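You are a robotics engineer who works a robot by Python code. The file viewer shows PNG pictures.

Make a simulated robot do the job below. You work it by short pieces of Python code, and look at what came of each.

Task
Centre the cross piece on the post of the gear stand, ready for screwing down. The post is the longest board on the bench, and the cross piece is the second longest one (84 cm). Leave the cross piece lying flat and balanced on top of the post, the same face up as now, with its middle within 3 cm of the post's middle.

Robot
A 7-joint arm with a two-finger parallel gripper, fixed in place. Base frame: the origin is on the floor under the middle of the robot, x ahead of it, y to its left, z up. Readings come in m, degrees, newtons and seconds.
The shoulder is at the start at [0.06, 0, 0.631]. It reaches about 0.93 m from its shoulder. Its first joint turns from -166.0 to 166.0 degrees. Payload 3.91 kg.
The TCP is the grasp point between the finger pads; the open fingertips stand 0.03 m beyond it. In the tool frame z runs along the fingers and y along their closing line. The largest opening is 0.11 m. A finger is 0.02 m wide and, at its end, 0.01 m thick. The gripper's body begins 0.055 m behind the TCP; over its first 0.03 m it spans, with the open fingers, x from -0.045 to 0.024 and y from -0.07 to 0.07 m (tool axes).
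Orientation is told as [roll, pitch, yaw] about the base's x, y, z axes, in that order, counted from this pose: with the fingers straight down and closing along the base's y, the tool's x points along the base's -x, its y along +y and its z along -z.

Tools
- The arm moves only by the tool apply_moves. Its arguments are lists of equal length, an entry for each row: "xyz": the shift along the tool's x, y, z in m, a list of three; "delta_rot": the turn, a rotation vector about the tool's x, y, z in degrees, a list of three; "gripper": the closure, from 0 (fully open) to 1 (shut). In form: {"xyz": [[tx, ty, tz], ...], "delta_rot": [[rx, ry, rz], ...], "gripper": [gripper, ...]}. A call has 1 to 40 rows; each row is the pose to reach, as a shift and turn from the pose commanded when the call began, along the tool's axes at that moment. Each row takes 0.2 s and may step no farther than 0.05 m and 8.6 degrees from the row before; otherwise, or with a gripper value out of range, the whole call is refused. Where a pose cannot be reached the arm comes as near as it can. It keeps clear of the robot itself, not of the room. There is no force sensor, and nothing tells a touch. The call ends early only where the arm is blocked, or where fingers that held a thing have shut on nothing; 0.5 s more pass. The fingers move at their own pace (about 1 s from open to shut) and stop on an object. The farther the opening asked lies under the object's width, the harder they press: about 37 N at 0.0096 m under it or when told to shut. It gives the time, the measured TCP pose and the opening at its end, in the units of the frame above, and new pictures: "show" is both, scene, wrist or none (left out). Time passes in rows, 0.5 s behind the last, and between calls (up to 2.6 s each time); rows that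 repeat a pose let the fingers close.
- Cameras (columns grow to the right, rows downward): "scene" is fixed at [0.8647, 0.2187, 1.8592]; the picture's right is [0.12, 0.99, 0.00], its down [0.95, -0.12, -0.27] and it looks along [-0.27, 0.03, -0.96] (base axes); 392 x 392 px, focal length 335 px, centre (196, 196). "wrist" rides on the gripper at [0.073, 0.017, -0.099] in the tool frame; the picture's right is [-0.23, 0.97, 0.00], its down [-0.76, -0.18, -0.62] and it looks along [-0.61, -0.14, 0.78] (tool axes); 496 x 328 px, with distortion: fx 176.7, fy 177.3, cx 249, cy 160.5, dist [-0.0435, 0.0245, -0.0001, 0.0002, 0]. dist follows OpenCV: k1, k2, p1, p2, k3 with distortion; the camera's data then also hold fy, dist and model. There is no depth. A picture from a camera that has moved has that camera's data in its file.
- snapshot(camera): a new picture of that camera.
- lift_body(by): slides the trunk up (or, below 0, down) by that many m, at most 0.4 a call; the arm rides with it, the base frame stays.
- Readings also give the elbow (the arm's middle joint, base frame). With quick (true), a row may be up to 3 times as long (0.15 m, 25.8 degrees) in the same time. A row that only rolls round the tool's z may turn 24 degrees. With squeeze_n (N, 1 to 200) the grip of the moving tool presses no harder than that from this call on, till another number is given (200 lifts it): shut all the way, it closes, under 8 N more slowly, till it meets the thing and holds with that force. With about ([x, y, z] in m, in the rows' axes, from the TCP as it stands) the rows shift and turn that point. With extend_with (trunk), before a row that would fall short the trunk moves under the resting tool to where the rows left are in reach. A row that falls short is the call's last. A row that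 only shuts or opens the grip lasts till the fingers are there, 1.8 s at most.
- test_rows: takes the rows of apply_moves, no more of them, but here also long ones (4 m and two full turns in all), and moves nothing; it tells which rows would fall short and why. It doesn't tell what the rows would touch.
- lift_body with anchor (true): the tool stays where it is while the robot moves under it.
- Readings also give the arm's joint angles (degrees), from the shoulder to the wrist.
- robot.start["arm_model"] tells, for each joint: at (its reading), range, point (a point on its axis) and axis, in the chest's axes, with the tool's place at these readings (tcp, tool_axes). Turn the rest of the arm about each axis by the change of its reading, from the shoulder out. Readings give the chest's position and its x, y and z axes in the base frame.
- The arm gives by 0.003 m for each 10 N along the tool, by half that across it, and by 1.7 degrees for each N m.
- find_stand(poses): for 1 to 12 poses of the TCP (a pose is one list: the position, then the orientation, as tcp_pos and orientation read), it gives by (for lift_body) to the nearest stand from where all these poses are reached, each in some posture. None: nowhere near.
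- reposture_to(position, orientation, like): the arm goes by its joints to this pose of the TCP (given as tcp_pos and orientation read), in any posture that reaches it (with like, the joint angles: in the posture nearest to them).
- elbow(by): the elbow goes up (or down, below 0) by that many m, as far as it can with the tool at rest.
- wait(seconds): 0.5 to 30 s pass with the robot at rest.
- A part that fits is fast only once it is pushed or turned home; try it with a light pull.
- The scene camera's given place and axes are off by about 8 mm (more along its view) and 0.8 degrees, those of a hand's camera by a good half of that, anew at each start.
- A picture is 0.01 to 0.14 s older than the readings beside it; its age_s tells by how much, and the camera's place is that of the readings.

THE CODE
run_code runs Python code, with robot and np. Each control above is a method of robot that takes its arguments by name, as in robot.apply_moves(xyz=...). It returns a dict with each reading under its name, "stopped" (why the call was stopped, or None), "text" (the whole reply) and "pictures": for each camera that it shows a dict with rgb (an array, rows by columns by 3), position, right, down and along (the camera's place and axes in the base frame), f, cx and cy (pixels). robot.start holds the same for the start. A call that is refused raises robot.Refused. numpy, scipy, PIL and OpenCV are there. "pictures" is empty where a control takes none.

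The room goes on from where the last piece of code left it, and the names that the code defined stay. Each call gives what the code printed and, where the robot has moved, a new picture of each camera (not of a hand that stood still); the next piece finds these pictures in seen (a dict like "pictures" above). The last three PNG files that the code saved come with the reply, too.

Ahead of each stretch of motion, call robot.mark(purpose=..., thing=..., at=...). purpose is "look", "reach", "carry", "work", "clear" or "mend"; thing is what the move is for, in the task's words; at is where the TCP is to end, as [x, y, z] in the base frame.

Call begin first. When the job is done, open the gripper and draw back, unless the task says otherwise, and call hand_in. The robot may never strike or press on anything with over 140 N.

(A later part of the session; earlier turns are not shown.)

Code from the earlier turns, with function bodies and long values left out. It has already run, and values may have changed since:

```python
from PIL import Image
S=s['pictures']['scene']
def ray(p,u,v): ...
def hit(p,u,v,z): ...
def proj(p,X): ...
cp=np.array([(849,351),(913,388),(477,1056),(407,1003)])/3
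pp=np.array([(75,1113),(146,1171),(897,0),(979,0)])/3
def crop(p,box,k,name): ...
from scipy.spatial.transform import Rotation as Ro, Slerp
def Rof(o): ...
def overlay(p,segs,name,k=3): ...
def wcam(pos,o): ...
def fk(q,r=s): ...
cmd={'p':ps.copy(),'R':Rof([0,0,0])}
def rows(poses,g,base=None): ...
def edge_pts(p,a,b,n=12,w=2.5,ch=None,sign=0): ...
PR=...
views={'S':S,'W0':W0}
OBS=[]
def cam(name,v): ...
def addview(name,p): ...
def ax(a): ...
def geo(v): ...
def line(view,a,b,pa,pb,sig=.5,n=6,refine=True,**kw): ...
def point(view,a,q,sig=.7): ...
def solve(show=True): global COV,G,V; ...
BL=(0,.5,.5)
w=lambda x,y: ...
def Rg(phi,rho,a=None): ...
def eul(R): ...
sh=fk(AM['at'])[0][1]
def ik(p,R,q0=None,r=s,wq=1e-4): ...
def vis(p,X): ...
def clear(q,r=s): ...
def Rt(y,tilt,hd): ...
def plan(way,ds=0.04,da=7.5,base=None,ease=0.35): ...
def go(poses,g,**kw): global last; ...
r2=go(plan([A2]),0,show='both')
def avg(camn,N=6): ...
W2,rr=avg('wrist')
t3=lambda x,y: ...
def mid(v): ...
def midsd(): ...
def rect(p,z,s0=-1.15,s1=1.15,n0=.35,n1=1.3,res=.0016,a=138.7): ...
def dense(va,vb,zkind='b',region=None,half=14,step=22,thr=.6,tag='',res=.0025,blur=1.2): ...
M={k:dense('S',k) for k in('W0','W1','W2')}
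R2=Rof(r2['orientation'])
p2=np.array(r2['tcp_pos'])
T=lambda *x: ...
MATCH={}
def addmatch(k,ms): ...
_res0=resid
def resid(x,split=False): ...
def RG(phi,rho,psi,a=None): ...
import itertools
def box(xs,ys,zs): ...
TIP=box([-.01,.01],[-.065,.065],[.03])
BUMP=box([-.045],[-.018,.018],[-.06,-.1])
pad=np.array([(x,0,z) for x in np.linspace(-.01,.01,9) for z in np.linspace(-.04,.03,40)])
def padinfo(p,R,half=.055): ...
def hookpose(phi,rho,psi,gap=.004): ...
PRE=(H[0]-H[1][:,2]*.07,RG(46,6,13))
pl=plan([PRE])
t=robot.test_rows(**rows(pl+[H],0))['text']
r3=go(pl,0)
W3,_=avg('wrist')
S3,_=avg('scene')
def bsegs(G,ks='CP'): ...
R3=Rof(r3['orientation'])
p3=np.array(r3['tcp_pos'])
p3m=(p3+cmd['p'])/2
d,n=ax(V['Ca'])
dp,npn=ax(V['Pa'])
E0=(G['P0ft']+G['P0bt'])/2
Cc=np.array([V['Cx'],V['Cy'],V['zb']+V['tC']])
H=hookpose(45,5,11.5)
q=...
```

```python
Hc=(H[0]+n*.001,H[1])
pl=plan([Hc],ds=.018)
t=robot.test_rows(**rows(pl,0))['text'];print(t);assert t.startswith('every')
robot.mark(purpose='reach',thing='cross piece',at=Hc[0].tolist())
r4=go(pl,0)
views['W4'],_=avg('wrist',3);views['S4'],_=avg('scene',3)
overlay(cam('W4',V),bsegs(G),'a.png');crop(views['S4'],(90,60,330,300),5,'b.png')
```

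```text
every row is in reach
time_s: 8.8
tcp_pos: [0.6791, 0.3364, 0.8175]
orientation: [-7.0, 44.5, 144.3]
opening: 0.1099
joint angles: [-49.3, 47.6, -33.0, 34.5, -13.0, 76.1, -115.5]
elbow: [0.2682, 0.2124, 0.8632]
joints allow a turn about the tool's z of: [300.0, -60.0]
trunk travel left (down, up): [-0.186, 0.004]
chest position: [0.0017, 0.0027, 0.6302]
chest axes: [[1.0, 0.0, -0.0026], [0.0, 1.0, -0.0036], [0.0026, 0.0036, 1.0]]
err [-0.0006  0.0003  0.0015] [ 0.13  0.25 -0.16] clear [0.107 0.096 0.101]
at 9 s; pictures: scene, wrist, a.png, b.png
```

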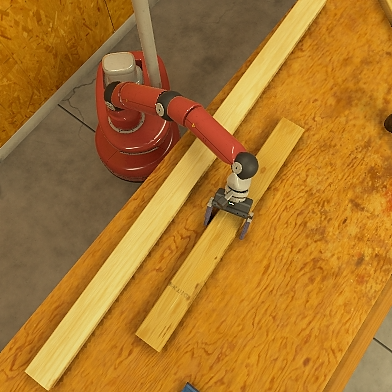

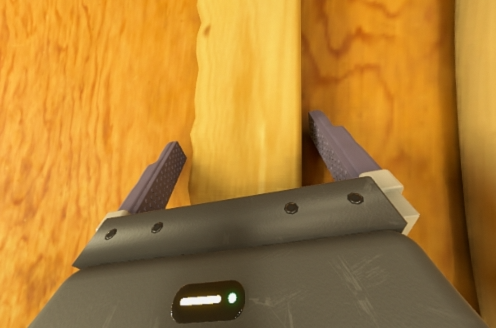

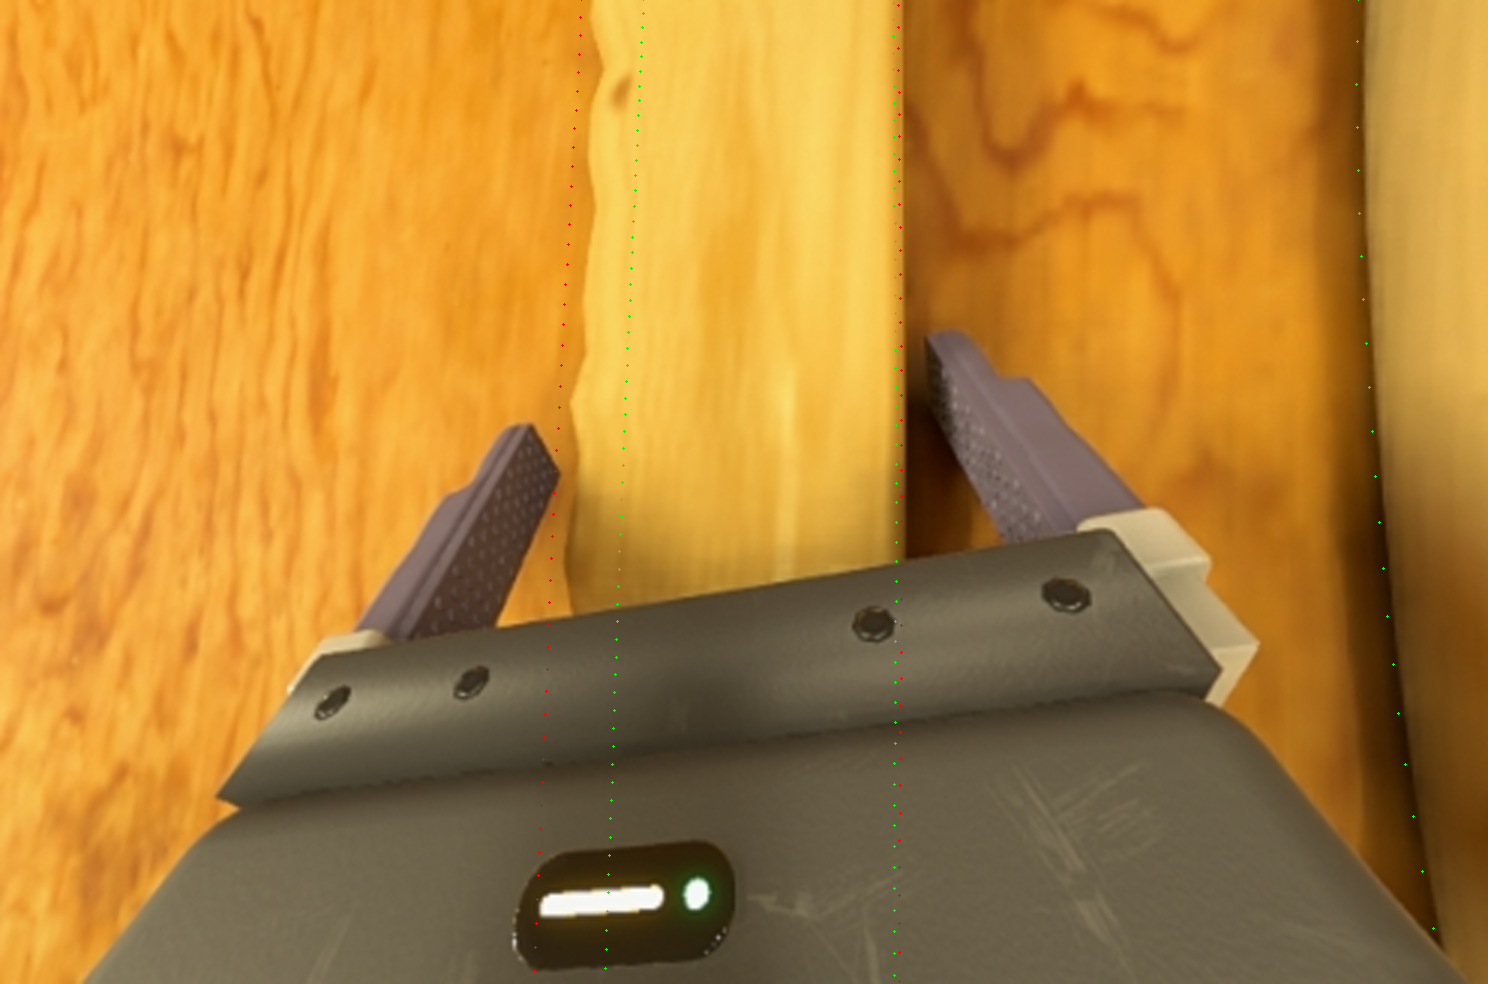

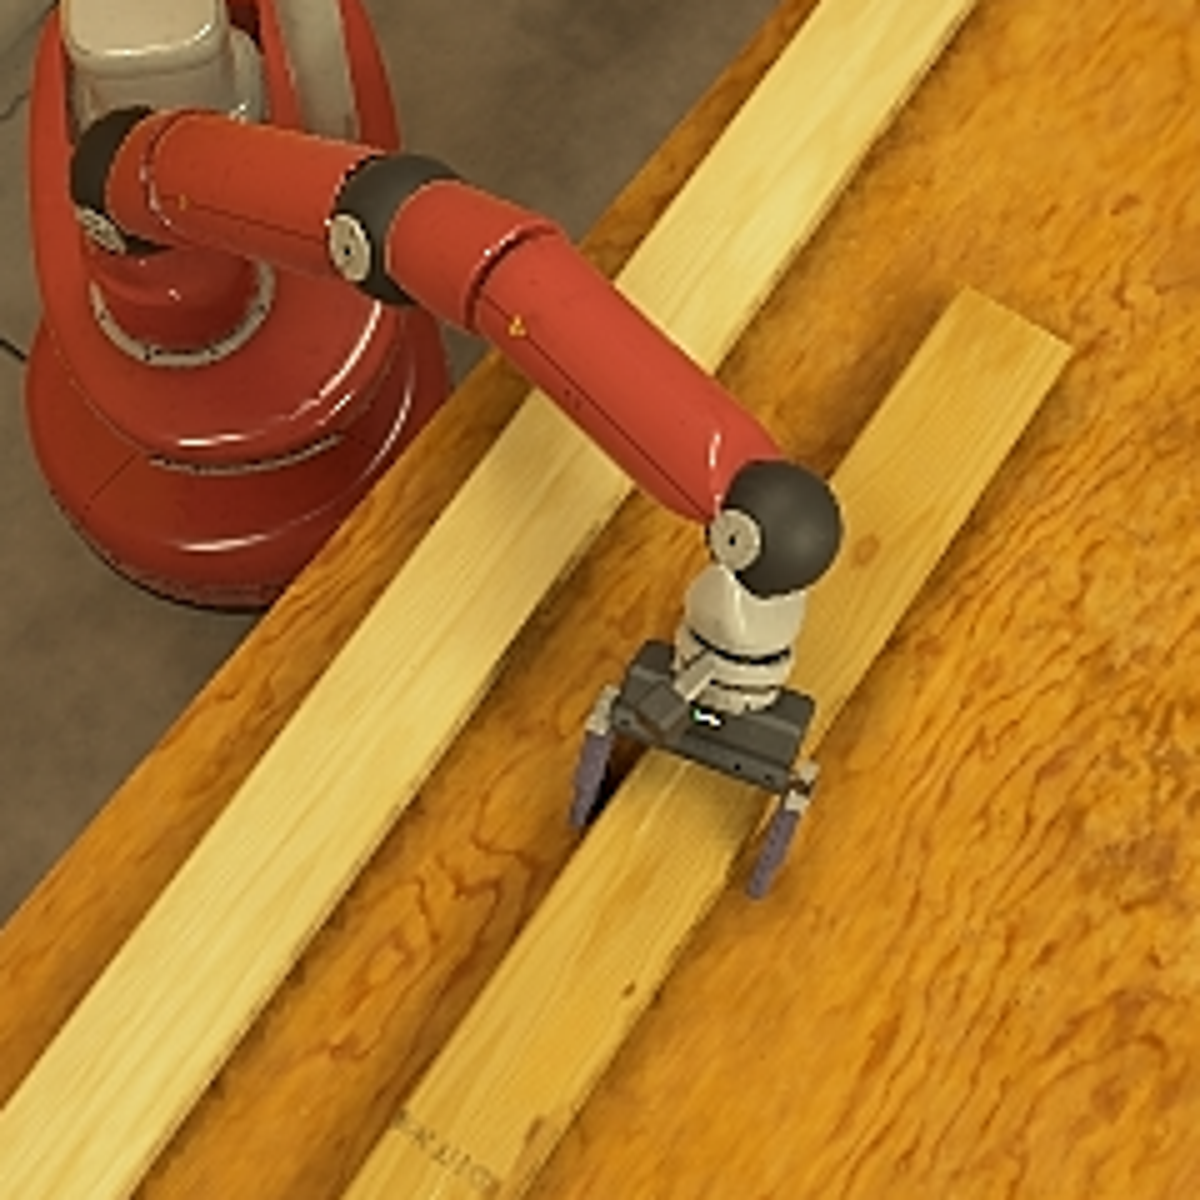

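```python
Ft=np.array([0,-.055,.008])
F0=cmd['p']+cmd['R']@Ft;print('F0',(F0-Cc)@n,(F0-Cc)@d,F0[2]-Cc[2])
F1=F0+n*((.044-.046)-(F0-Cc)@n)+[0,0,-.001]
pl=[];N=7;q=r4['joint angles']
for i in range(1,N+1):
    u=i/N;u=.65*u+.35*(3*u*u-2*u**3)
    R=RG(45-1*u,5*(1-u),11.5*(1-u));p=F0+(F1-F0)*u-R@Ft;pl.append((p,R))
    q,e=ik(p,R,q,r4);print(p.round(4),np.linalg.norm(p-R[:,2]*.205-sh).round(3),clear(q,r4).round(3),'tip',((p+TIP@R.T)[:,2].min()-V['zb']).round(4),'bump',((p+BUMP@R.T)[:,2].min()-Cc[2]).round(4))
t=robot.test_rows(**rows(pl,0))['text'];print(t);assert t.startswith('every')
robot.mark(purpose='work',thing='cross piece: pull it into reach for a square grip',at=pl[-1][0].tolist())
r5=go(pl,0)
views['W5'],_=avg('wrist',3);views['S5'],_=avg('scene',4)
overlay(cam('W5',V),bsegs(G),'a.png');overlay(cam('S5',V),bsegs(G),'b.png')
```

```text
F0 0.053513554308577155 0.003979036553046905 -0.0003539092154769552
[0.6745 0.3323 0.8164] 0.71 [0.11  0.098 0.102] tip 0.005 bump 0.0103
[0.668  0.3274 0.817 ] 0.708 [0.114 0.102 0.105] tip 0.0063 bump 0.0112
[0.6606 0.3219 0.8176] 0.707 [0.119 0.106 0.109] tip 0.0078 bump 0.0123
[0.653  0.3163 0.8182] 0.705 [0.123 0.109 0.111] tip 0.0094 bump 0.0135
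[0.6458 0.311  0.8189] 0.703 [0.127 0.112 0.114] tip 0.0109 bump 0.0146
[0.6394 0.3062 0.8194] 0.702 [0.13  0.115 0.116] tip 0.0122 bump 0.0155
[0.6345 0.3026 0.8199] 0.701 [0.132 0.117 0.118] tip 0.0132 bump 0.0163
every row is in reach
time_s: 10.6
tcp_pos: [0.6351, 0.3036, 0.8203]
orientation: [-0.2, 44.1, 137.7]
opening: 0.1099
joint angles: [-54.1, 43.5, -36.8, 42.8, -16.8, 83.9, -109.1]
elbow: [0.244, 0.213, 0.8788]
joints allow a turn about the tool's z of: [300.0, -70.0]
trunk travel left (down, up): [-0.186, 0.004]
chest position: [0.0016, 0.0028, 0.6302]
chest axes: [[1.0, -0.0001, -0.0025], [0.0001, 1.0, -0.0039], [0.0025, 0.0039, 1.0]]
err [0.0006 0.001  0.0004] [ 0.04 -0.17 -0.06] clear [0.136 0.119 0.12 ]
at 11 s; pictures: scene, wrist, a.png, b.png
```

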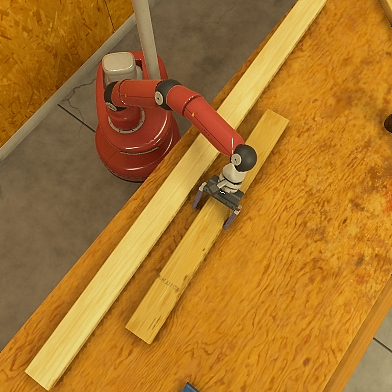

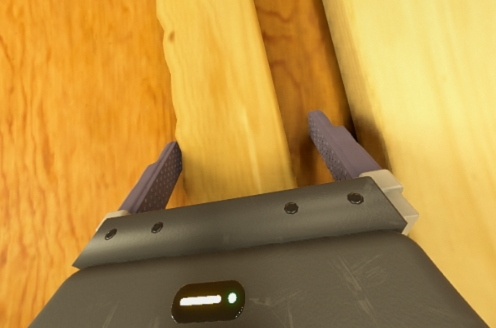

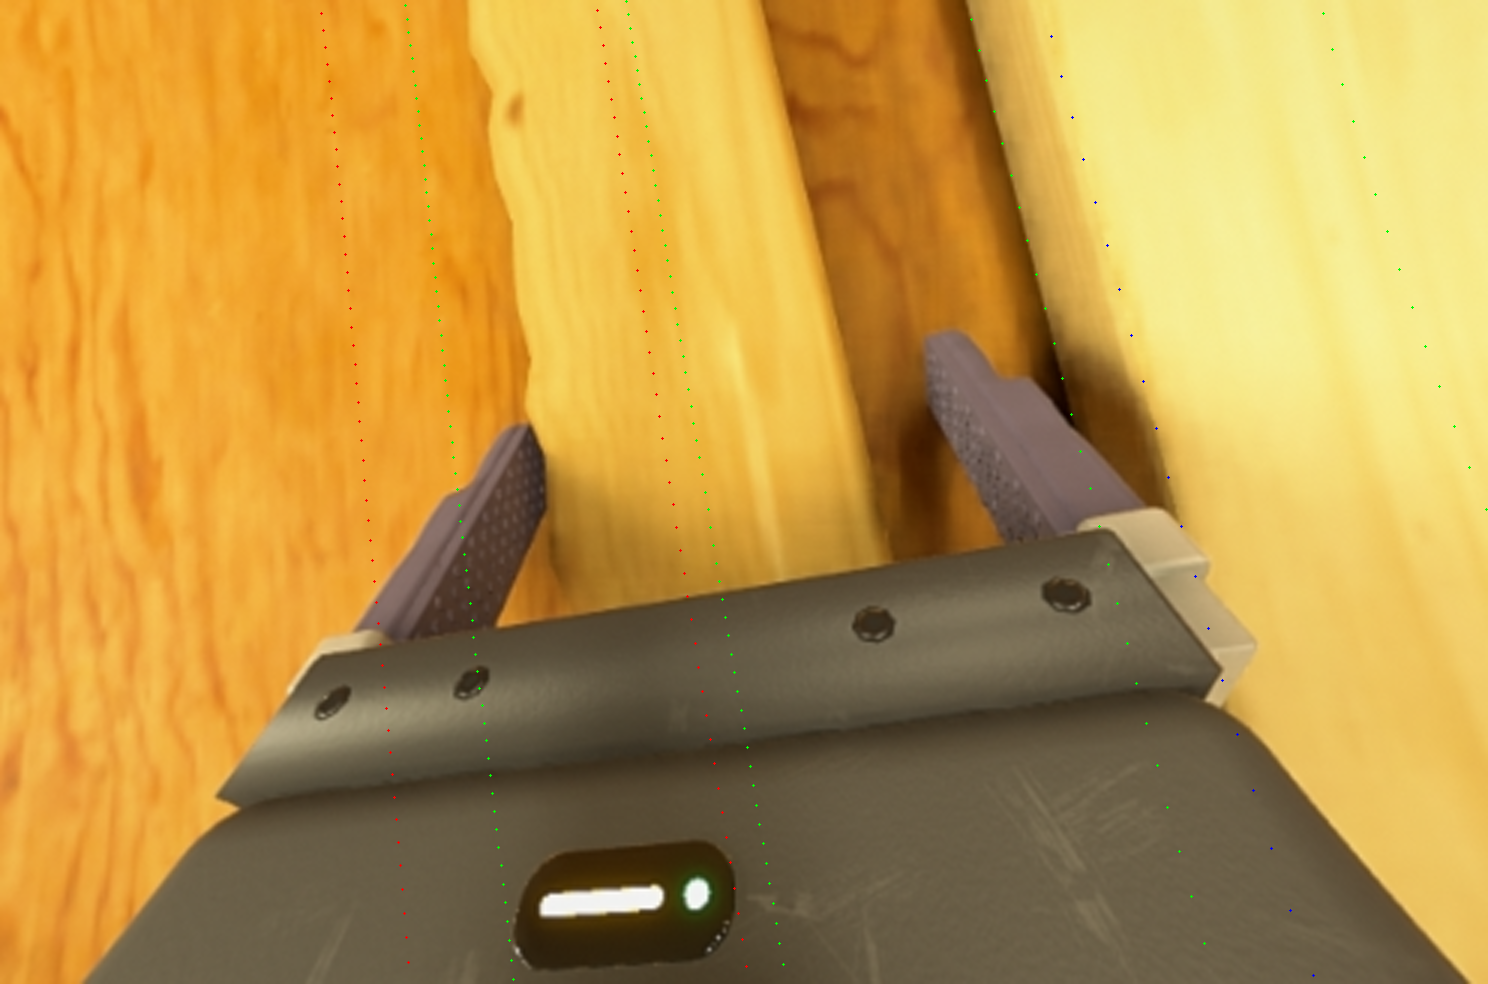

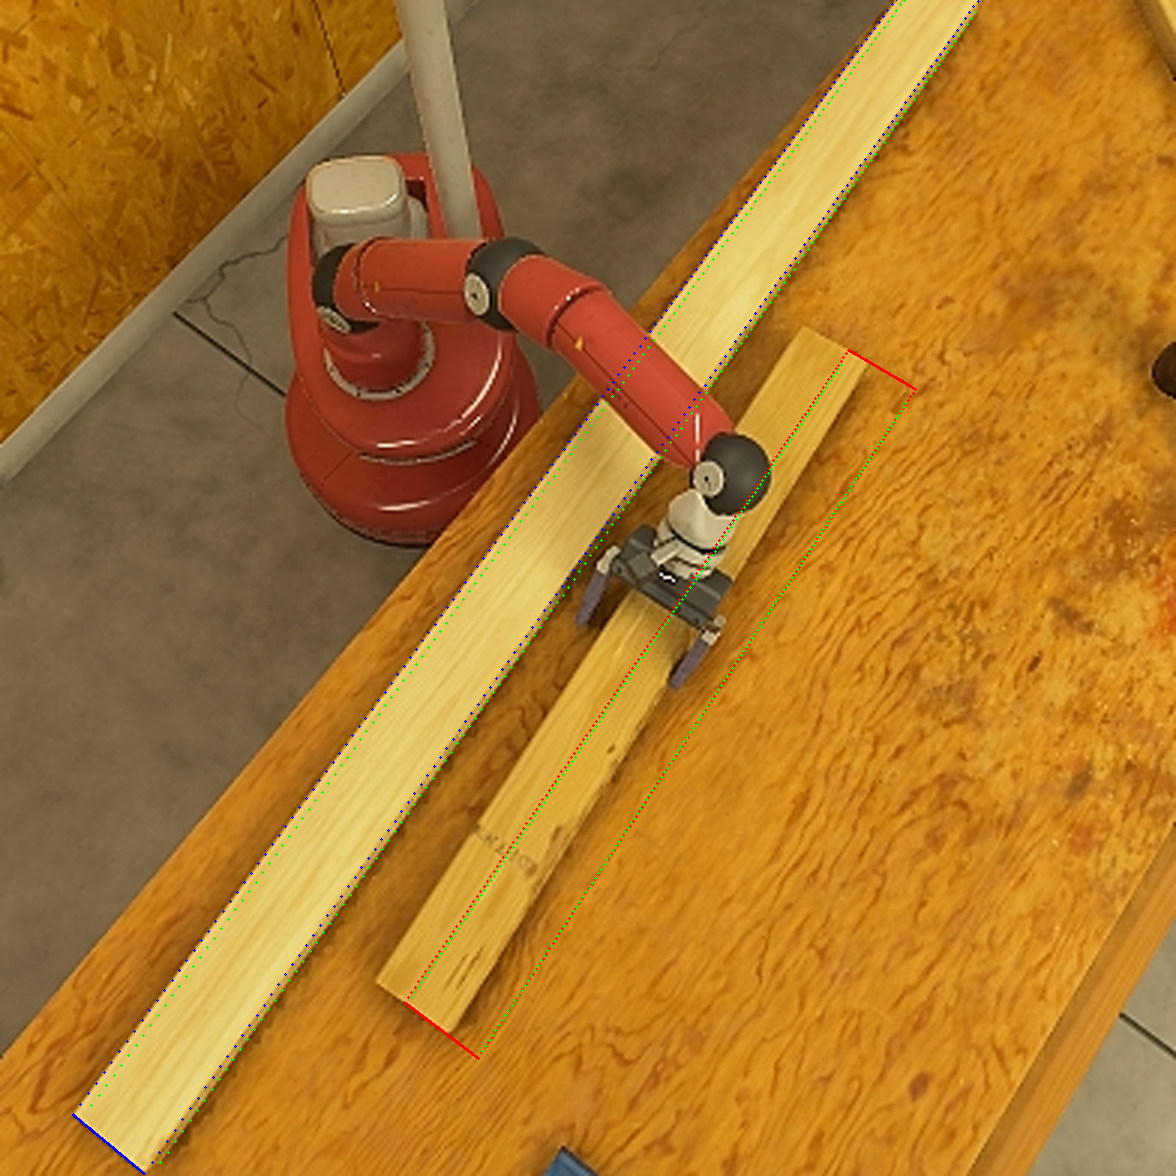

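```python
def cross_pose(view,corners,z=None,ch=BL,w=1.5):
    # corners in px: 1f,1b,0b,0f
    p=cam(view,V);c=np.array(corners,float);I=views[view]
    def fitl(pts):
        m=pts.mean(0);t=np.linalg.svd(pts-m)[2][0];return np.cross(np.r_[m,1],np.r_[m+t,1])
    seg=lambda a,b,f0,f1,n_:edge_pts(I,a+(b-a)*f0,a+(b-a)*f1,n=n_,w=w,ch=ch)
    lf=fitl(np.r_[seg(c[0],c[3],.01,.1,2),seg(c[0],c[3],.8,.99,3)]);lb=fitl(np.r_[seg(c[1],c[2],.01,.1,2),seg(c[1],c[2],.87,.99,2)])
    l1=fitl(seg(c[0],c[1],.1,.9,4));l0=fitl(seg(c[3],c[2],.1,.9,4))
    X=lambda a,b:(lambda h:h[:2]/h[2])(np.cross(a,b))
    q=np.array([X(lf,l1),X(lb,l1),X(lb,l0),X(lf,l0)])
    Pw=np.array([hit(p,*k,z) for k in q]);dd=(Pw[0]+Pw[1]-Pw[2]-Pw[3])/2
    print('corners',(q*3).round(1).tolist(),'len',np.linalg.norm(dd).round(4),'w',np.linalg.norm(Pw[0]-Pw[1]).round(4),np.linalg.norm(Pw[2]-Pw[3]).round(4))
    return Pw.mean(0),np.degrees(np.arctan2(dd[1],dd[0]))
print(cross_pose('S',cp,Cc[2]),Cc)
C5,a5=cross_pose('S5',np.array([(805,326),(871,362),(447,1035),(375,982)])/3,Cc[2])
print(C5,a5,'moved n,d',(C5-Cc)@n,(C5-Cc)@d)
d5,n5=ax(a5);print('tcp rel',(cmd['p']-C5)@n5,(cmd['p']-C5)@d5)
Rgrip=Rg(44,0,a5);pg=C5.copy();pg[2]=V['zb']+.005-(TIP@Rgrip.T)[:,2].min()
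f=pg+pad@Rgrip.T;f=f[f[:,2]<Cc[2]];off=((f-C5)@d5).mean();print('patch centroid',off)
pg=pg-d5*off-n5*.003
print(pg,pg-cmd['p'],(pg-cmd['p'])@n5,(pg-cmd['p'])@d5,np.linalg.norm(pg-Rgrip[:,2]*.205-sh),'bump',(pg+BUMP@Rgrip.T)[:,2].min()-Cc[2])
q,e=ik(pg,Rgrip,r5['joint angles'],r5);print(clear(q,r5))
```

```text
corners [[848.6, 350.2], [915.5, 389.1], [478.4, 1058.2], [404.7, 1002.4]] len 0.8393 w 0.087 0.0874
(array([0.67956353, 0.33835734, 0.81546892]), np.float64(137.91746728580398)) [0.67974168 0.33846904 0.81546892]
corners [[802.6, 324.8], [869.7, 362.0], [450.1, 1035.0], [374.5, 981.9]] len 0.8392 w 0.0875 0.0884
[0.64821981 0.30298781 0.81546892] 139.63747802779355 moved n,d -0.04745930840522465 -0.0003990249048458446
tcp rel -0.009235079295694669 0.010220022375376713
patch centroid -0.007640456296413048
[0.64045521 0.30565005 0.81164179] [ 0.0060035   0.00308031 -0.00822794] 0.006235079295694668 -0.0025795660789636418 0.698993956852258 bump 0.008073627874329636
[0.13166593 0.1138797  0.11422689]
at 11 s; pictures: none, as the robot has not moved
```

```python
pm=pg.copy();pm[2]=cmd['p'][2]-.003
robot.mark(purpose='reach',thing='cross piece',at=pg.tolist())
r6=go([(pm,Rgrip),(pg,Rgrip),(pg,Rgrip)],[0,.04,1],show='both')
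assert r6['stopped'] is None and .08<r6['opening']<.093
views['S6'],_=avg('scene',3);views['W6'],_=avg('wrist',3)
C6,a6=cross_pose('S6',np.array([(801,324),(868,361),(448,1034),(373,981)])/3,Cc[2],w=2);print(C6,a6)
L1=(pg+[0,0,.025]-npn*.006+dp*.008,Rg(44,0,a5-.3),2.5)
L2=(pg+[0,0,.066]-npn*.036+dp*.045,Rg(44,0,V['Pa']))
pl=plan([L1,L2],ds=.02)
print([np.linalg.norm(p-R[:,2]*.205-sh).round(3) for p,R in pl])
t=robot.test_rows(**rows(pl,1))['text'];print(t);assert t.startswith('every')
robot.mark(purpose='carry',thing='cross piece',at=(pg+np.r_[mid(V)[:2]-C6[:2],.037]).tolist())
r7=go(pl,1)
views['S7'],_=avg('scene',4);views['W7'],_=avg('wrist',3)
crop(views['S7'],(0,0,392,392),3,'b.png')
Image.fromarray(np.vstack([views['W6']['rgb'][:220],views['W7']['rgb'][:220]])).resize((1488,1320),Image.BICUBIC).save('a.png')
```

```text
time_s: 12.4
tcp_pos: [0.6403, 0.3065, 0.8112]
orientation: [-0.1, 44.0, 139.6]
opening: 0.0889
joint angles: [-53.9, 43.8, -36.1, 43.5, -16.8, 82.1, -109.7]
elbow: [0.2418, 0.2151, 0.8783]
joints allow a turn about the tool's z of: [300.0, -70.0]
trunk travel left (down, up): [-0.186, 0.004]
chest position: [0.0016, 0.003, 0.6301]
chest axes: [[1.0, 0.0001, -0.0026], [-0.0001, 1.0, -0.004], [0.0026, 0.004, 1.0]]
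err [-0.0002  0.0008 -0.0004] [ 0.05 -0.05  0.03] clear [0.133 0.115 0.115]
corners [[800.6, 323.1], [868.1, 360.7], [447.6, 1032.6], [372.4, 979.5]] len 0.8393 w 0.0882 0.0882
[0.64590817 0.30112292 0.81546892] 139.60625880265468
[np.float64(0.702), np.float64(0.704), np.float64(0.706), np.float64(0.706), np.float64(0.704), np.float64(0.702)]
every row is in reach
time_s: 14.1
tcp_pos: [0.5826, 0.3092, 0.8788]
orientation: [0.1, 43.7, 138.4]
opening: 0.0889
joint angles: [-58.3, 38.1, -36.7, 41.8, -19.5, 91.1, -110.4]
elbow: [0.213, 0.2053, 0.9074]
joints allow a turn about the tool's z of: [300.0, -60.0]
trunk travel left (down, up): [-0.186, 0.004]
chest position: [0.0028, 0.0021, 0.6306]
chest axes: [[1.0, 0.0, -0.0033], [0.0, 1.0, -0.0042], [0.0033, 0.0042, 1.0]]
err [-0.0003  0.0002  0.0012] [0.15 0.27 0.28] clear [0.171 0.163 0.163]
at 14 s; pictures: scene, wrist, b.png, a.png
```

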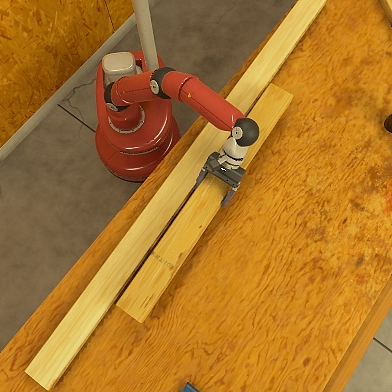

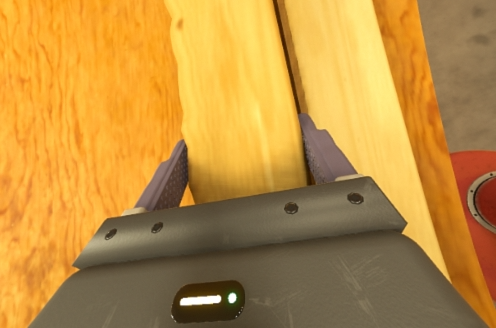

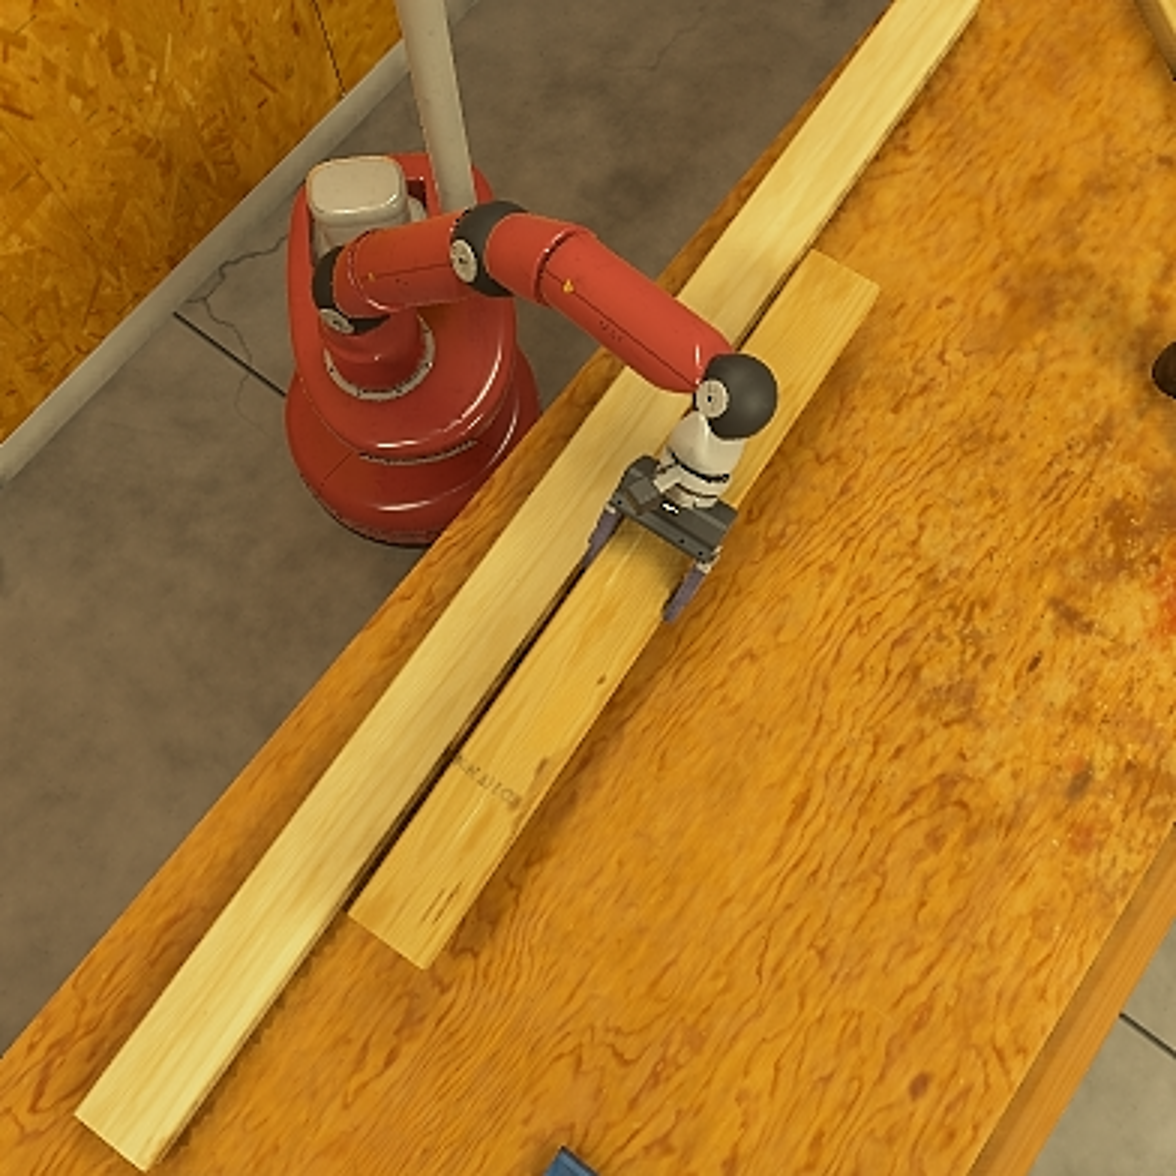

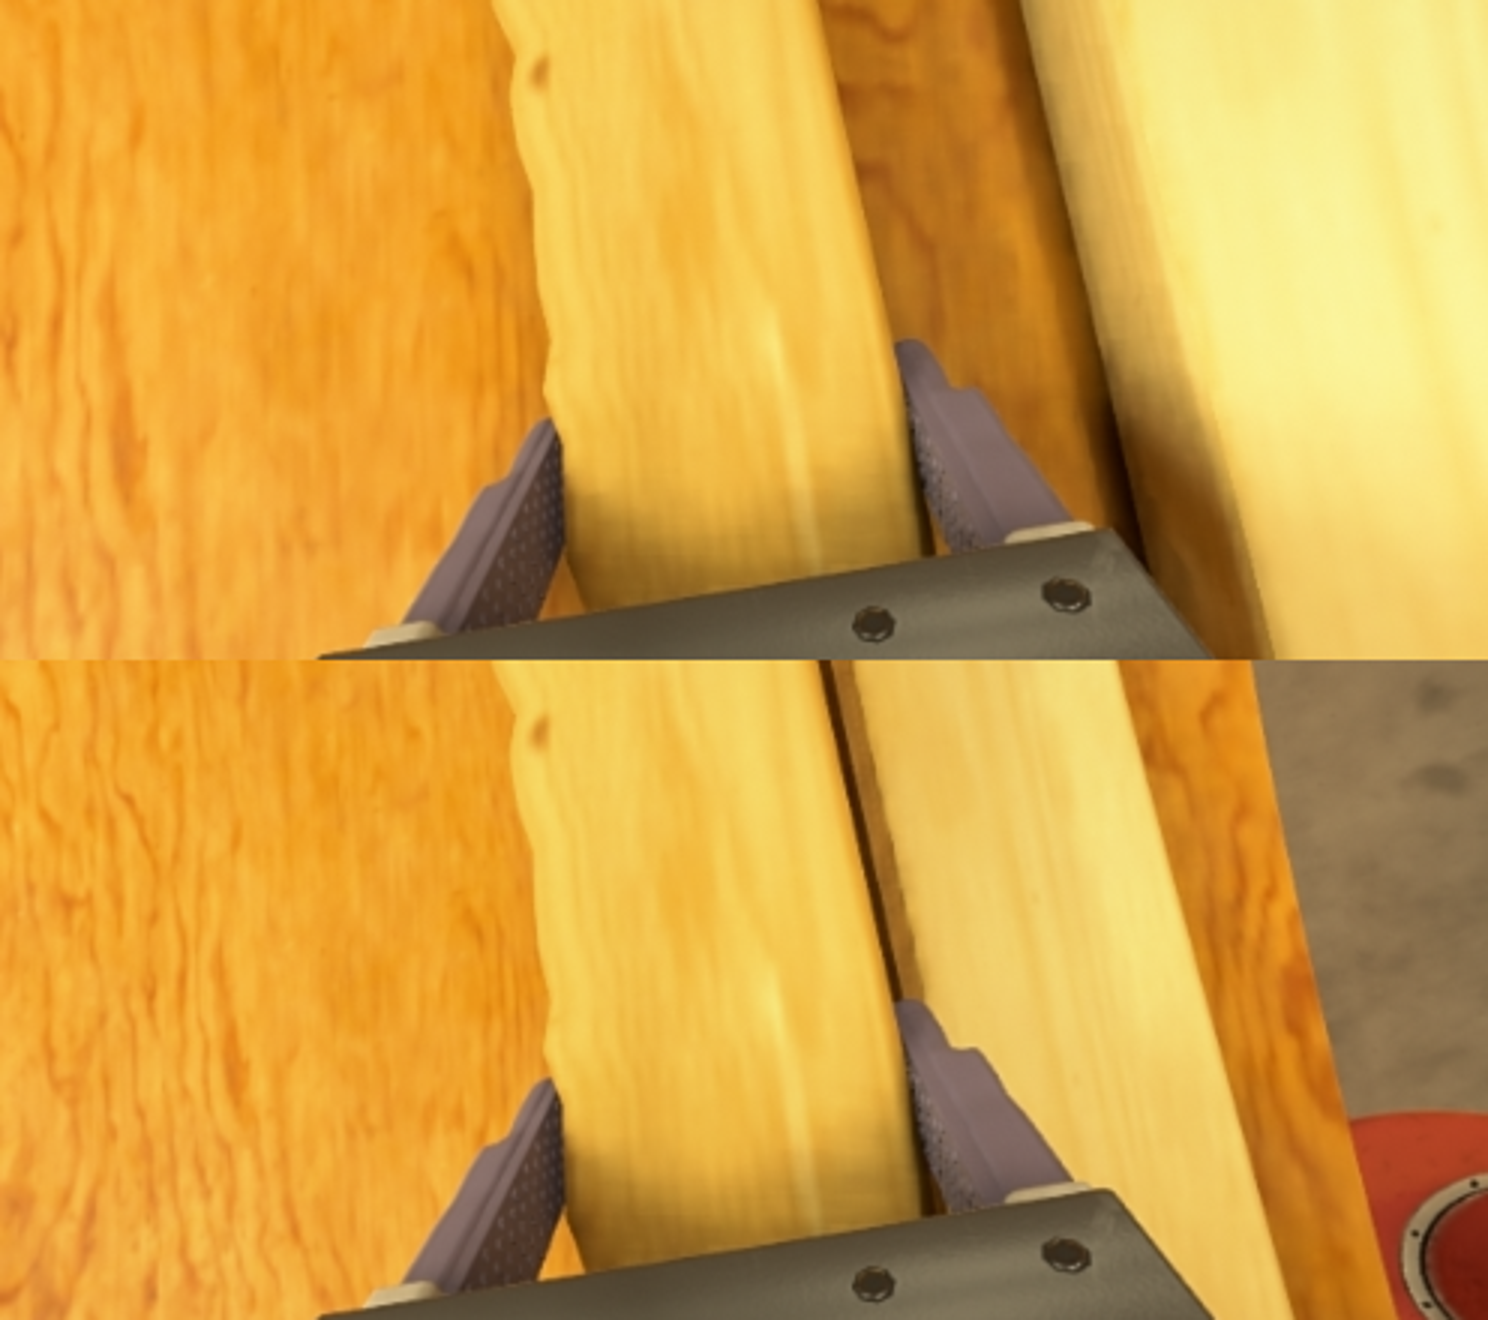

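```python
C7,a7=cross_pose('S7',np.array([(812,248),(880,286),(425,969),(346,913)])/3,Cc[2]+.066,w=2);print(C7,a7,'expected',cmd['p']+cmd['R']@Rgrip.T@(C6-pg))
Mid=mid(V)+[0,0,V['zb']+.0375+V['tC']];offT=Rgrip.T@(C6-pg)
def boardclear(q,a,r):
    pts,_=fk(q,r);d_,n_=ax(a)
    axis3=pts[2]-pts[1];axis3/=np.linalg.norm(axis3);k=pts[1]+axis3*.28
    X=np.r_[np.linspace(pts[1],k,25),np.linspace(k,pts[3],8),np.linspace(pts[3],pts[4],8),np.linspace(pts[4],pts[5],12)]-(Mid-[0,0,.019])
    e=np.maximum(np.abs(np.c_[X@d_,X@n_,X[:,2]])-[.42,.0445,.019],0);return np.linalg.norm(e,axis=1).min()-.05
rs=np.random.RandomState(0)
for turn in (0,-45,-90,45,70,80,90):
    a=V['Pa']+turn;R=Rg(44,0,a);p=Mid-R@offT;sol=[]
    for k in range(30):
        q0=np.array([rs.uniform(-150,80),rs.uniform(-20,70),rs.uniform(-120,120),80,rs.uniform(-90,90),70,rs.uniform(-170,0)])
        q,e=ik(p,R,q0,r7)
        if e<2e-3 and clear(q,r7).min()>.075:sol.append((round(boardclear(q,a,r7),3),q.round().tolist(),fk(q,r7)[0][3].round(2).tolist()))
    sol.sort(reverse=True);print(turn,len(sol),sol[:2],'| same wrist side:',[x for x in sol if x[1][6]<20 and x[1][5]>0][:2])
```

```text
corners [[812.2, 247.8], [883.9, 288.4], [425.8, 972.6], [346.6, 914.0]] len 0.8409 w 0.0904 0.0905
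[0.58843277 0.30394781 0.88146892] 138.3593039658377 expected [0.58824749 0.30428287 0.88146892]
0 29 [(np.float64(0.094), [80.0, -20.0, 120.0, 82.0, -26.0, 83.0, -94.0], [0.07, 0.15, 0.97]), (np.float64(0.094), [-5.0, 26.0, 74.0, 82.0, -65.0, 109.0, -69.0], [0.23, 0.05, 0.96])] | same wrist side: [(np.float64(0.094), [80.0, -20.0, 120.0, 82.0, -26.0, 83.0, -94.0], [0.07, 0.15, 0.97]), (np.float64(0.094), [-5.0, 26.0, 74.0, 82.0, -65.0, 109.0, -69.0], [0.23, 0.05, 0.96])]
-45 0 [] | same wrist side: []
-90 0 [] | same wrist side: []
45 28 [(np.float64(0.094), [65.0, 9.0, 123.0, 102.0, 132.0, -61.0, 69.0], [0.11, -0.02, 1.0]), (np.float64(0.094), [60.0, 10.0, 119.0, 102.0, -50.0, 63.0, -109.0], [0.12, -0.02, 1.0])] | same wrist side: [(np.float64(0.094), [60.0, 10.0, 119.0, 102.0, -50.0, 63.0, -109.0], [0.12, -0.02, 1.0]), (np.float64(0.094), [54.0, 12.0, 116.0, 102.0, -53.0, 65.0, -108.0], [0.13, -0.03, 1.0])]
70 28 [(np.float64(0.086), [39.0, 42.0, 122.0, 107.0, -73.0, 74.0, -119.0], [0.26, -0.12, 0.92]), (np.float64(0.084), [-137.0, -38.0, -58.0, 107.0, -68.0, 69.0, -120.0], [0.24, -0.12, 0.94])] | same wrist side: [(np.float64(0.086), [39.0, 42.0, 122.0, 107.0, -73.0, 74.0, -119.0], [0.26, -0.12, 0.92]), (np.float64(0.084), [-137.0, -38.0, -58.0, 107.0, -68.0, 69.0, -120.0], [0.24, -0.12, 0.94])]
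80 28 [(np.float64(0.068), [-108.0, 51.0, -126.0, 107.0, 77.0, 79.0, 124.0], [0.0, 0.28, 0.88]), (np.float64(0.066), [77.0, -57.0, 51.0, 107.0, 83.0, 87.0, 123.0], [0.03, 0.3, 0.85])] | same wrist side: [(np.float64(0.055), [37.0, 50.0, 125.0, 107.0, -74.0, 75.0, -128.0], [0.3, -0.14, 0.89]), (np.float64(0.032), [-70.0, -11.0, -28.0, 107.0, -11.0, 39.0, -172.0], [0.07, -0.04, 1.0])]
90 27 [(np.float64(0.09), [60.0, -34.0, 59.0, 107.0, 66.0, 67.0, 120.0], [-0.0, 0.19, 0.95]), (np.float64(0.087), [-113.0, 41.0, -122.0, 107.0, 73.0, 75.0, 116.0], [0.0, 0.23, 0.93])] | same wrist side: [(np.float64(0.049), [28.0, 63.0, 132.0, 107.0, -81.0, 85.0, -135.0], [0.36, -0.13, 0.82]), (np.float64(0.035), [33.0, 58.0, 129.0, 107.0, -76.0, 79.0, -137.0], [0.33, -0.14, 0.85])]
at 14 s; pictures: none, as the robot has not moved
```

```python
Rp=Rg(44,0,V['Pa']-.15);pt=Mid-Rp@offT;pt[2]=pg[2]+.037
over=pt+[0,0,.024]+npn*.012-dp*.010
pl=plan([(over,Rp),(pt+[0,0,.007],Rp,1.6),(pt,Rp,1.6)],ds=.028)
print([(round(float((p-pt)@npn),3),round(float(p[2]-pt[2]),3)) for p,R in pl])
t=robot.test_rows(**rows(pl,1))['text'];print(t);assert t.startswith('every')
robot.mark(purpose='carry',thing='cross piece',at=pt.tolist())
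r8=go(pl,1)
views['S8'],_=avg('scene',4);views['W8'],_=avg('wrist',3)
Vg=dict(V);Vg.update(Cx=Mid[0],Cy=Mid[1],Ca=V['Pa'],zb=V['zb']+.038);Gg=geo(Vg)
overlay(cam('S8',V),bsegs(Gg,'C')[:4]+bsegs(G,'P')[2:4],'b.png')
Image.fromarray(np.vstack([views['W7']['rgb'][:220],views['W8']['rgb'][:220]])).resize((1488,1320),Image.BICUBIC).save('a.png')
```

```text
[(0.09, 0.029), (0.065, 0.028), (0.041, 0.027), (0.022, 0.026), (0.008, 0.022), (0.0, 0.008), (0.0, 0.002), (0.0, 0.0)]
every row is in reach
time_s: 15.9
tcp_pos: [0.434, 0.2919, 0.8499]
orientation: [0.1, 44.0, 138.1]
opening: 0.0889
joint angles: [-87.2, 15.6, -41.3, 81.9, -33.9, 86.0, -88.6]
elbow: [0.0878, 0.1286, 0.9853]
joints allow a turn about the tool's z of: [330.0, -80.0]
trunk travel left (down, up): [-0.186, 0.004]
chest position: [0.0013, 0.0007, 0.6298]
chest axes: [[1.0, 0.0, -0.0017], [0.0, 1.0, -0.0037], [0.0017, 0.0037, 1.0]]
err [-0.0007  0.0007  0.0013] [-0.05  0.05  0.13] clear [0.309 0.276 0.181]
at 16 s; pictures: scene, wrist, b.png, a.png
```

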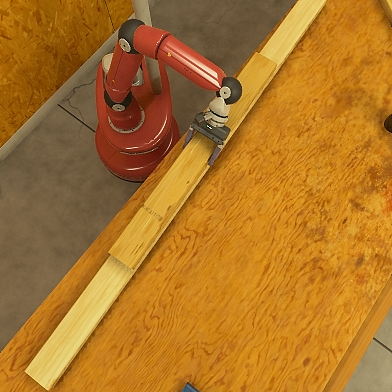

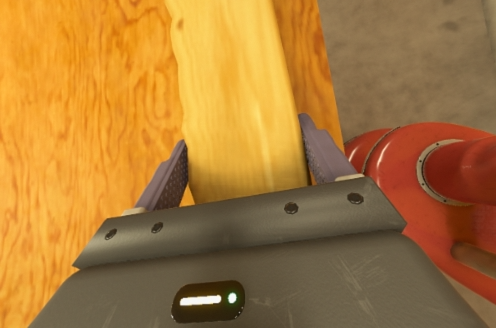

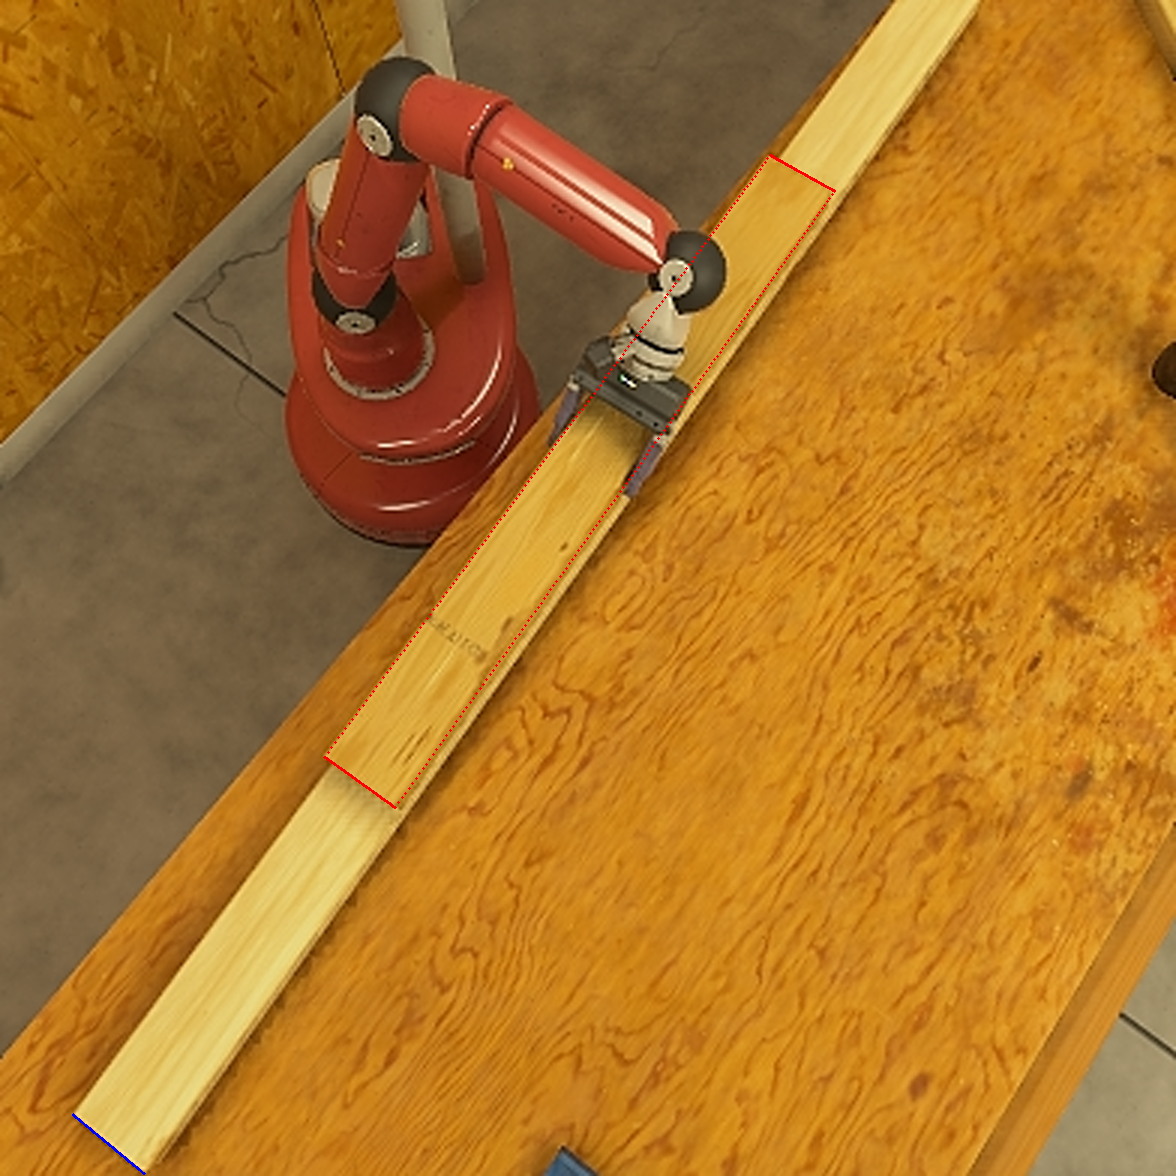

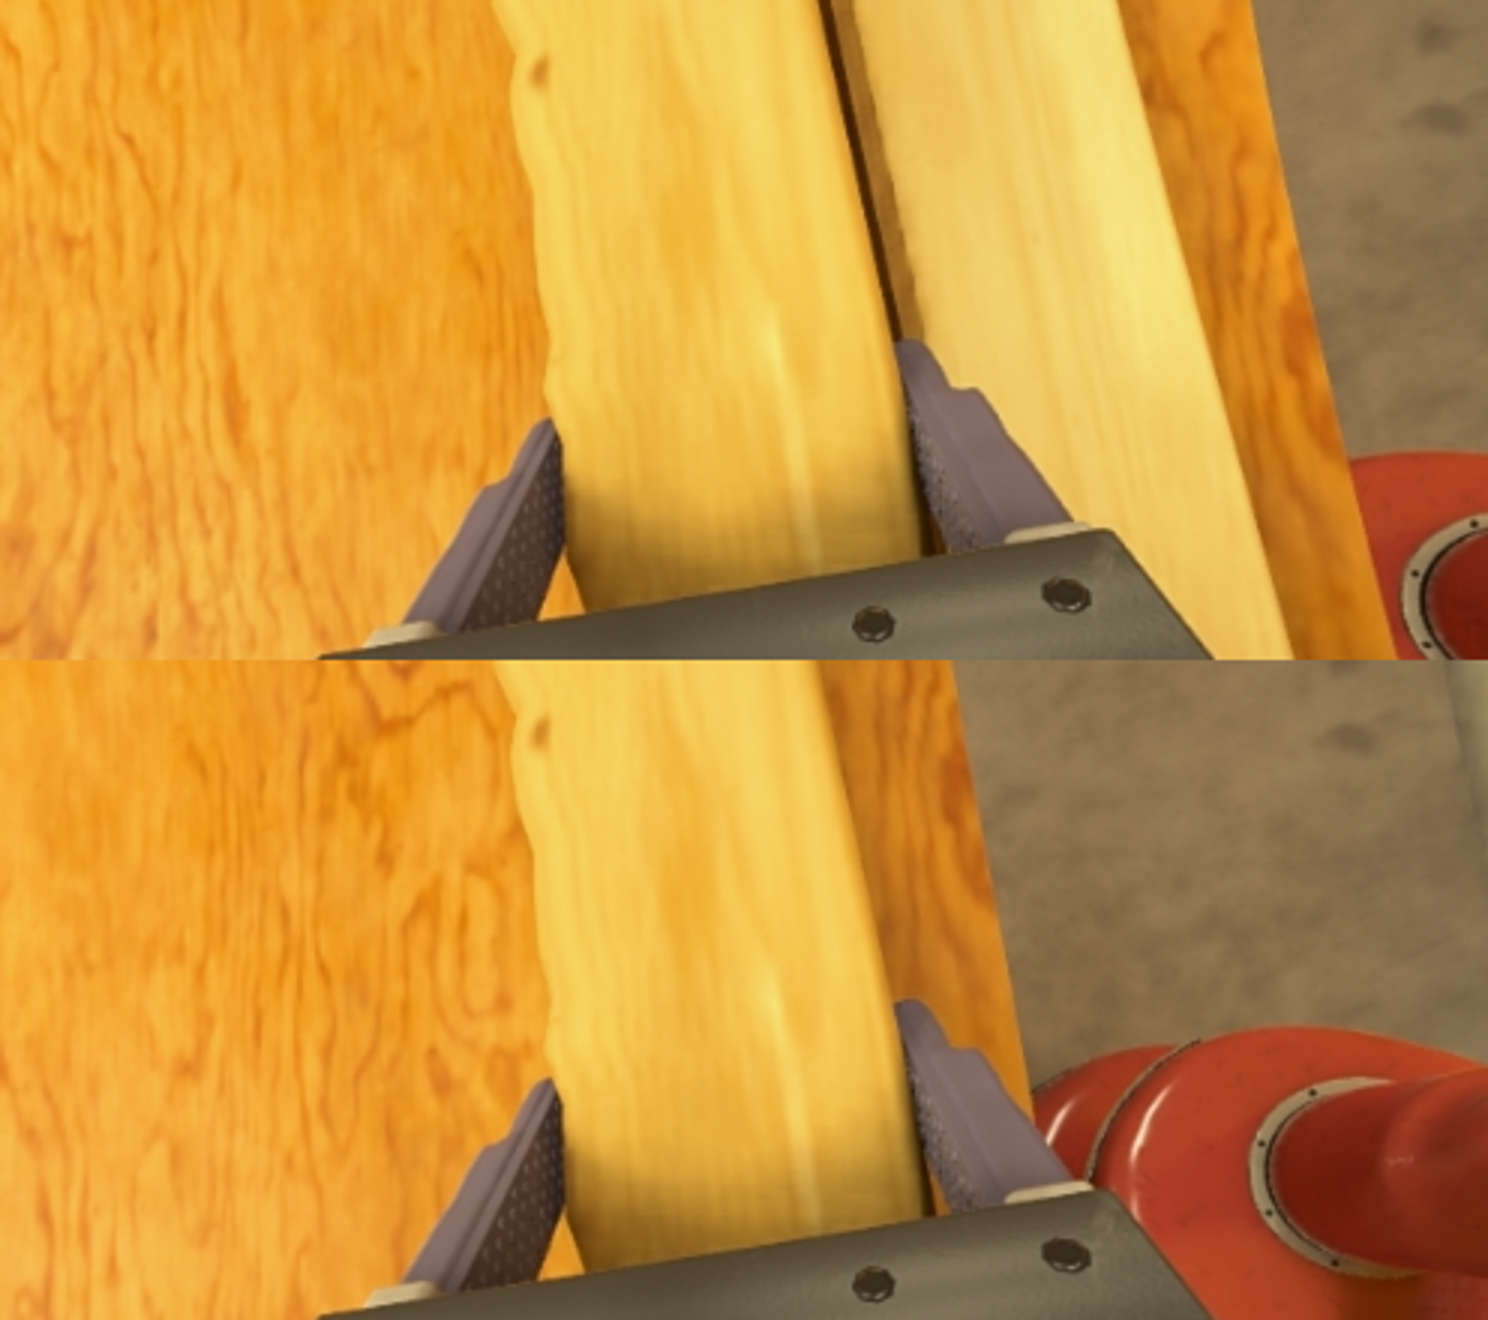

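```python
U1=(pt+[0,0,.05]+dp*.012,Rp);U2=(pt+[0,0,.15]+dp*.03-npn*.03,Rp)
pl=[(pt,Rp)]+plan([U1,U2],ds=.035)
t=robot.test_rows(**rows(pl,0))['text'];print(t);assert t.startswith('every')
robot.mark(purpose='clear',thing='cross piece',at=U2[0].tolist())
r9=go(pl,0)
views['S9'],_=avg('scene',5);views['W9'],_=avg('wrist',3)
C9,a9=cross_pose('S9',proj(cam('S',V),[Gg[k] for k in('C1ft','C1bt','C0bt','C0ft')]),Mid[2])
print('centre',C9,'angle',a9,'offset along, across',(C9-Mid)@dp,(C9-Mid)@npn)
print('post end shift px',(edge_pts(views['S9'],pp[0],pp[1],n=3,w=2,ch=BL)-edge_pts(S,pp[0],pp[1],n=3,w=2,ch=BL)).round(2).tolist())
overlay(cam('S9',V),bsegs(Gg,'C')[:4]+bsegs(G,'P')[:4],'b.png');overlay(cam('W9',V),bsegs(Gg,'C')[:4]+bsegs(G,'P')[:4],'a.png')
```

```text
every row is in reach
time_s: 17.9
tcp_pos: [0.3911, 0.2879, 1.0001]
orientation: [0.1, 44.0, 138.1]
opening: 0.1101
joint angles: [-85.6, 18.2, -42.1, 52.6, -33.7, 107.7, -105.2]
elbow: [0.0926, 0.1428, 0.979]
joints allow a turn about the tool's z of: [320.0, -70.0]
trunk travel left (down, up): [-0.186, 0.004]
chest position: [0.0003, 0.0022, 0.6328]
chest axes: [[1.0, 0.0, -0.0007], [0.0, 1.0, -0.0032], [0.0007, 0.0032, 1.0]]
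err [-0.0012 -0.0011  0.0015] [-0.05  0.05  0.13] clear [0.299 0.314 0.302]
corners [[768.1, 155.8], [837.9, 193.7], [399.2, 810.3], [323.8, 756.9]] len 0.8387 w 0.0934 0.0924
centre [0.4412845  0.28718189 0.85296892] angle 138.0922121185521 offset along, across -0.0005319882785141537 0.001351859004982591
post end shift px [[0.0, 0.0], [0.0, 0.0], [0.0, 0.0]]
at 18 s; pictures: scene, wrist, b.png, a.png
```

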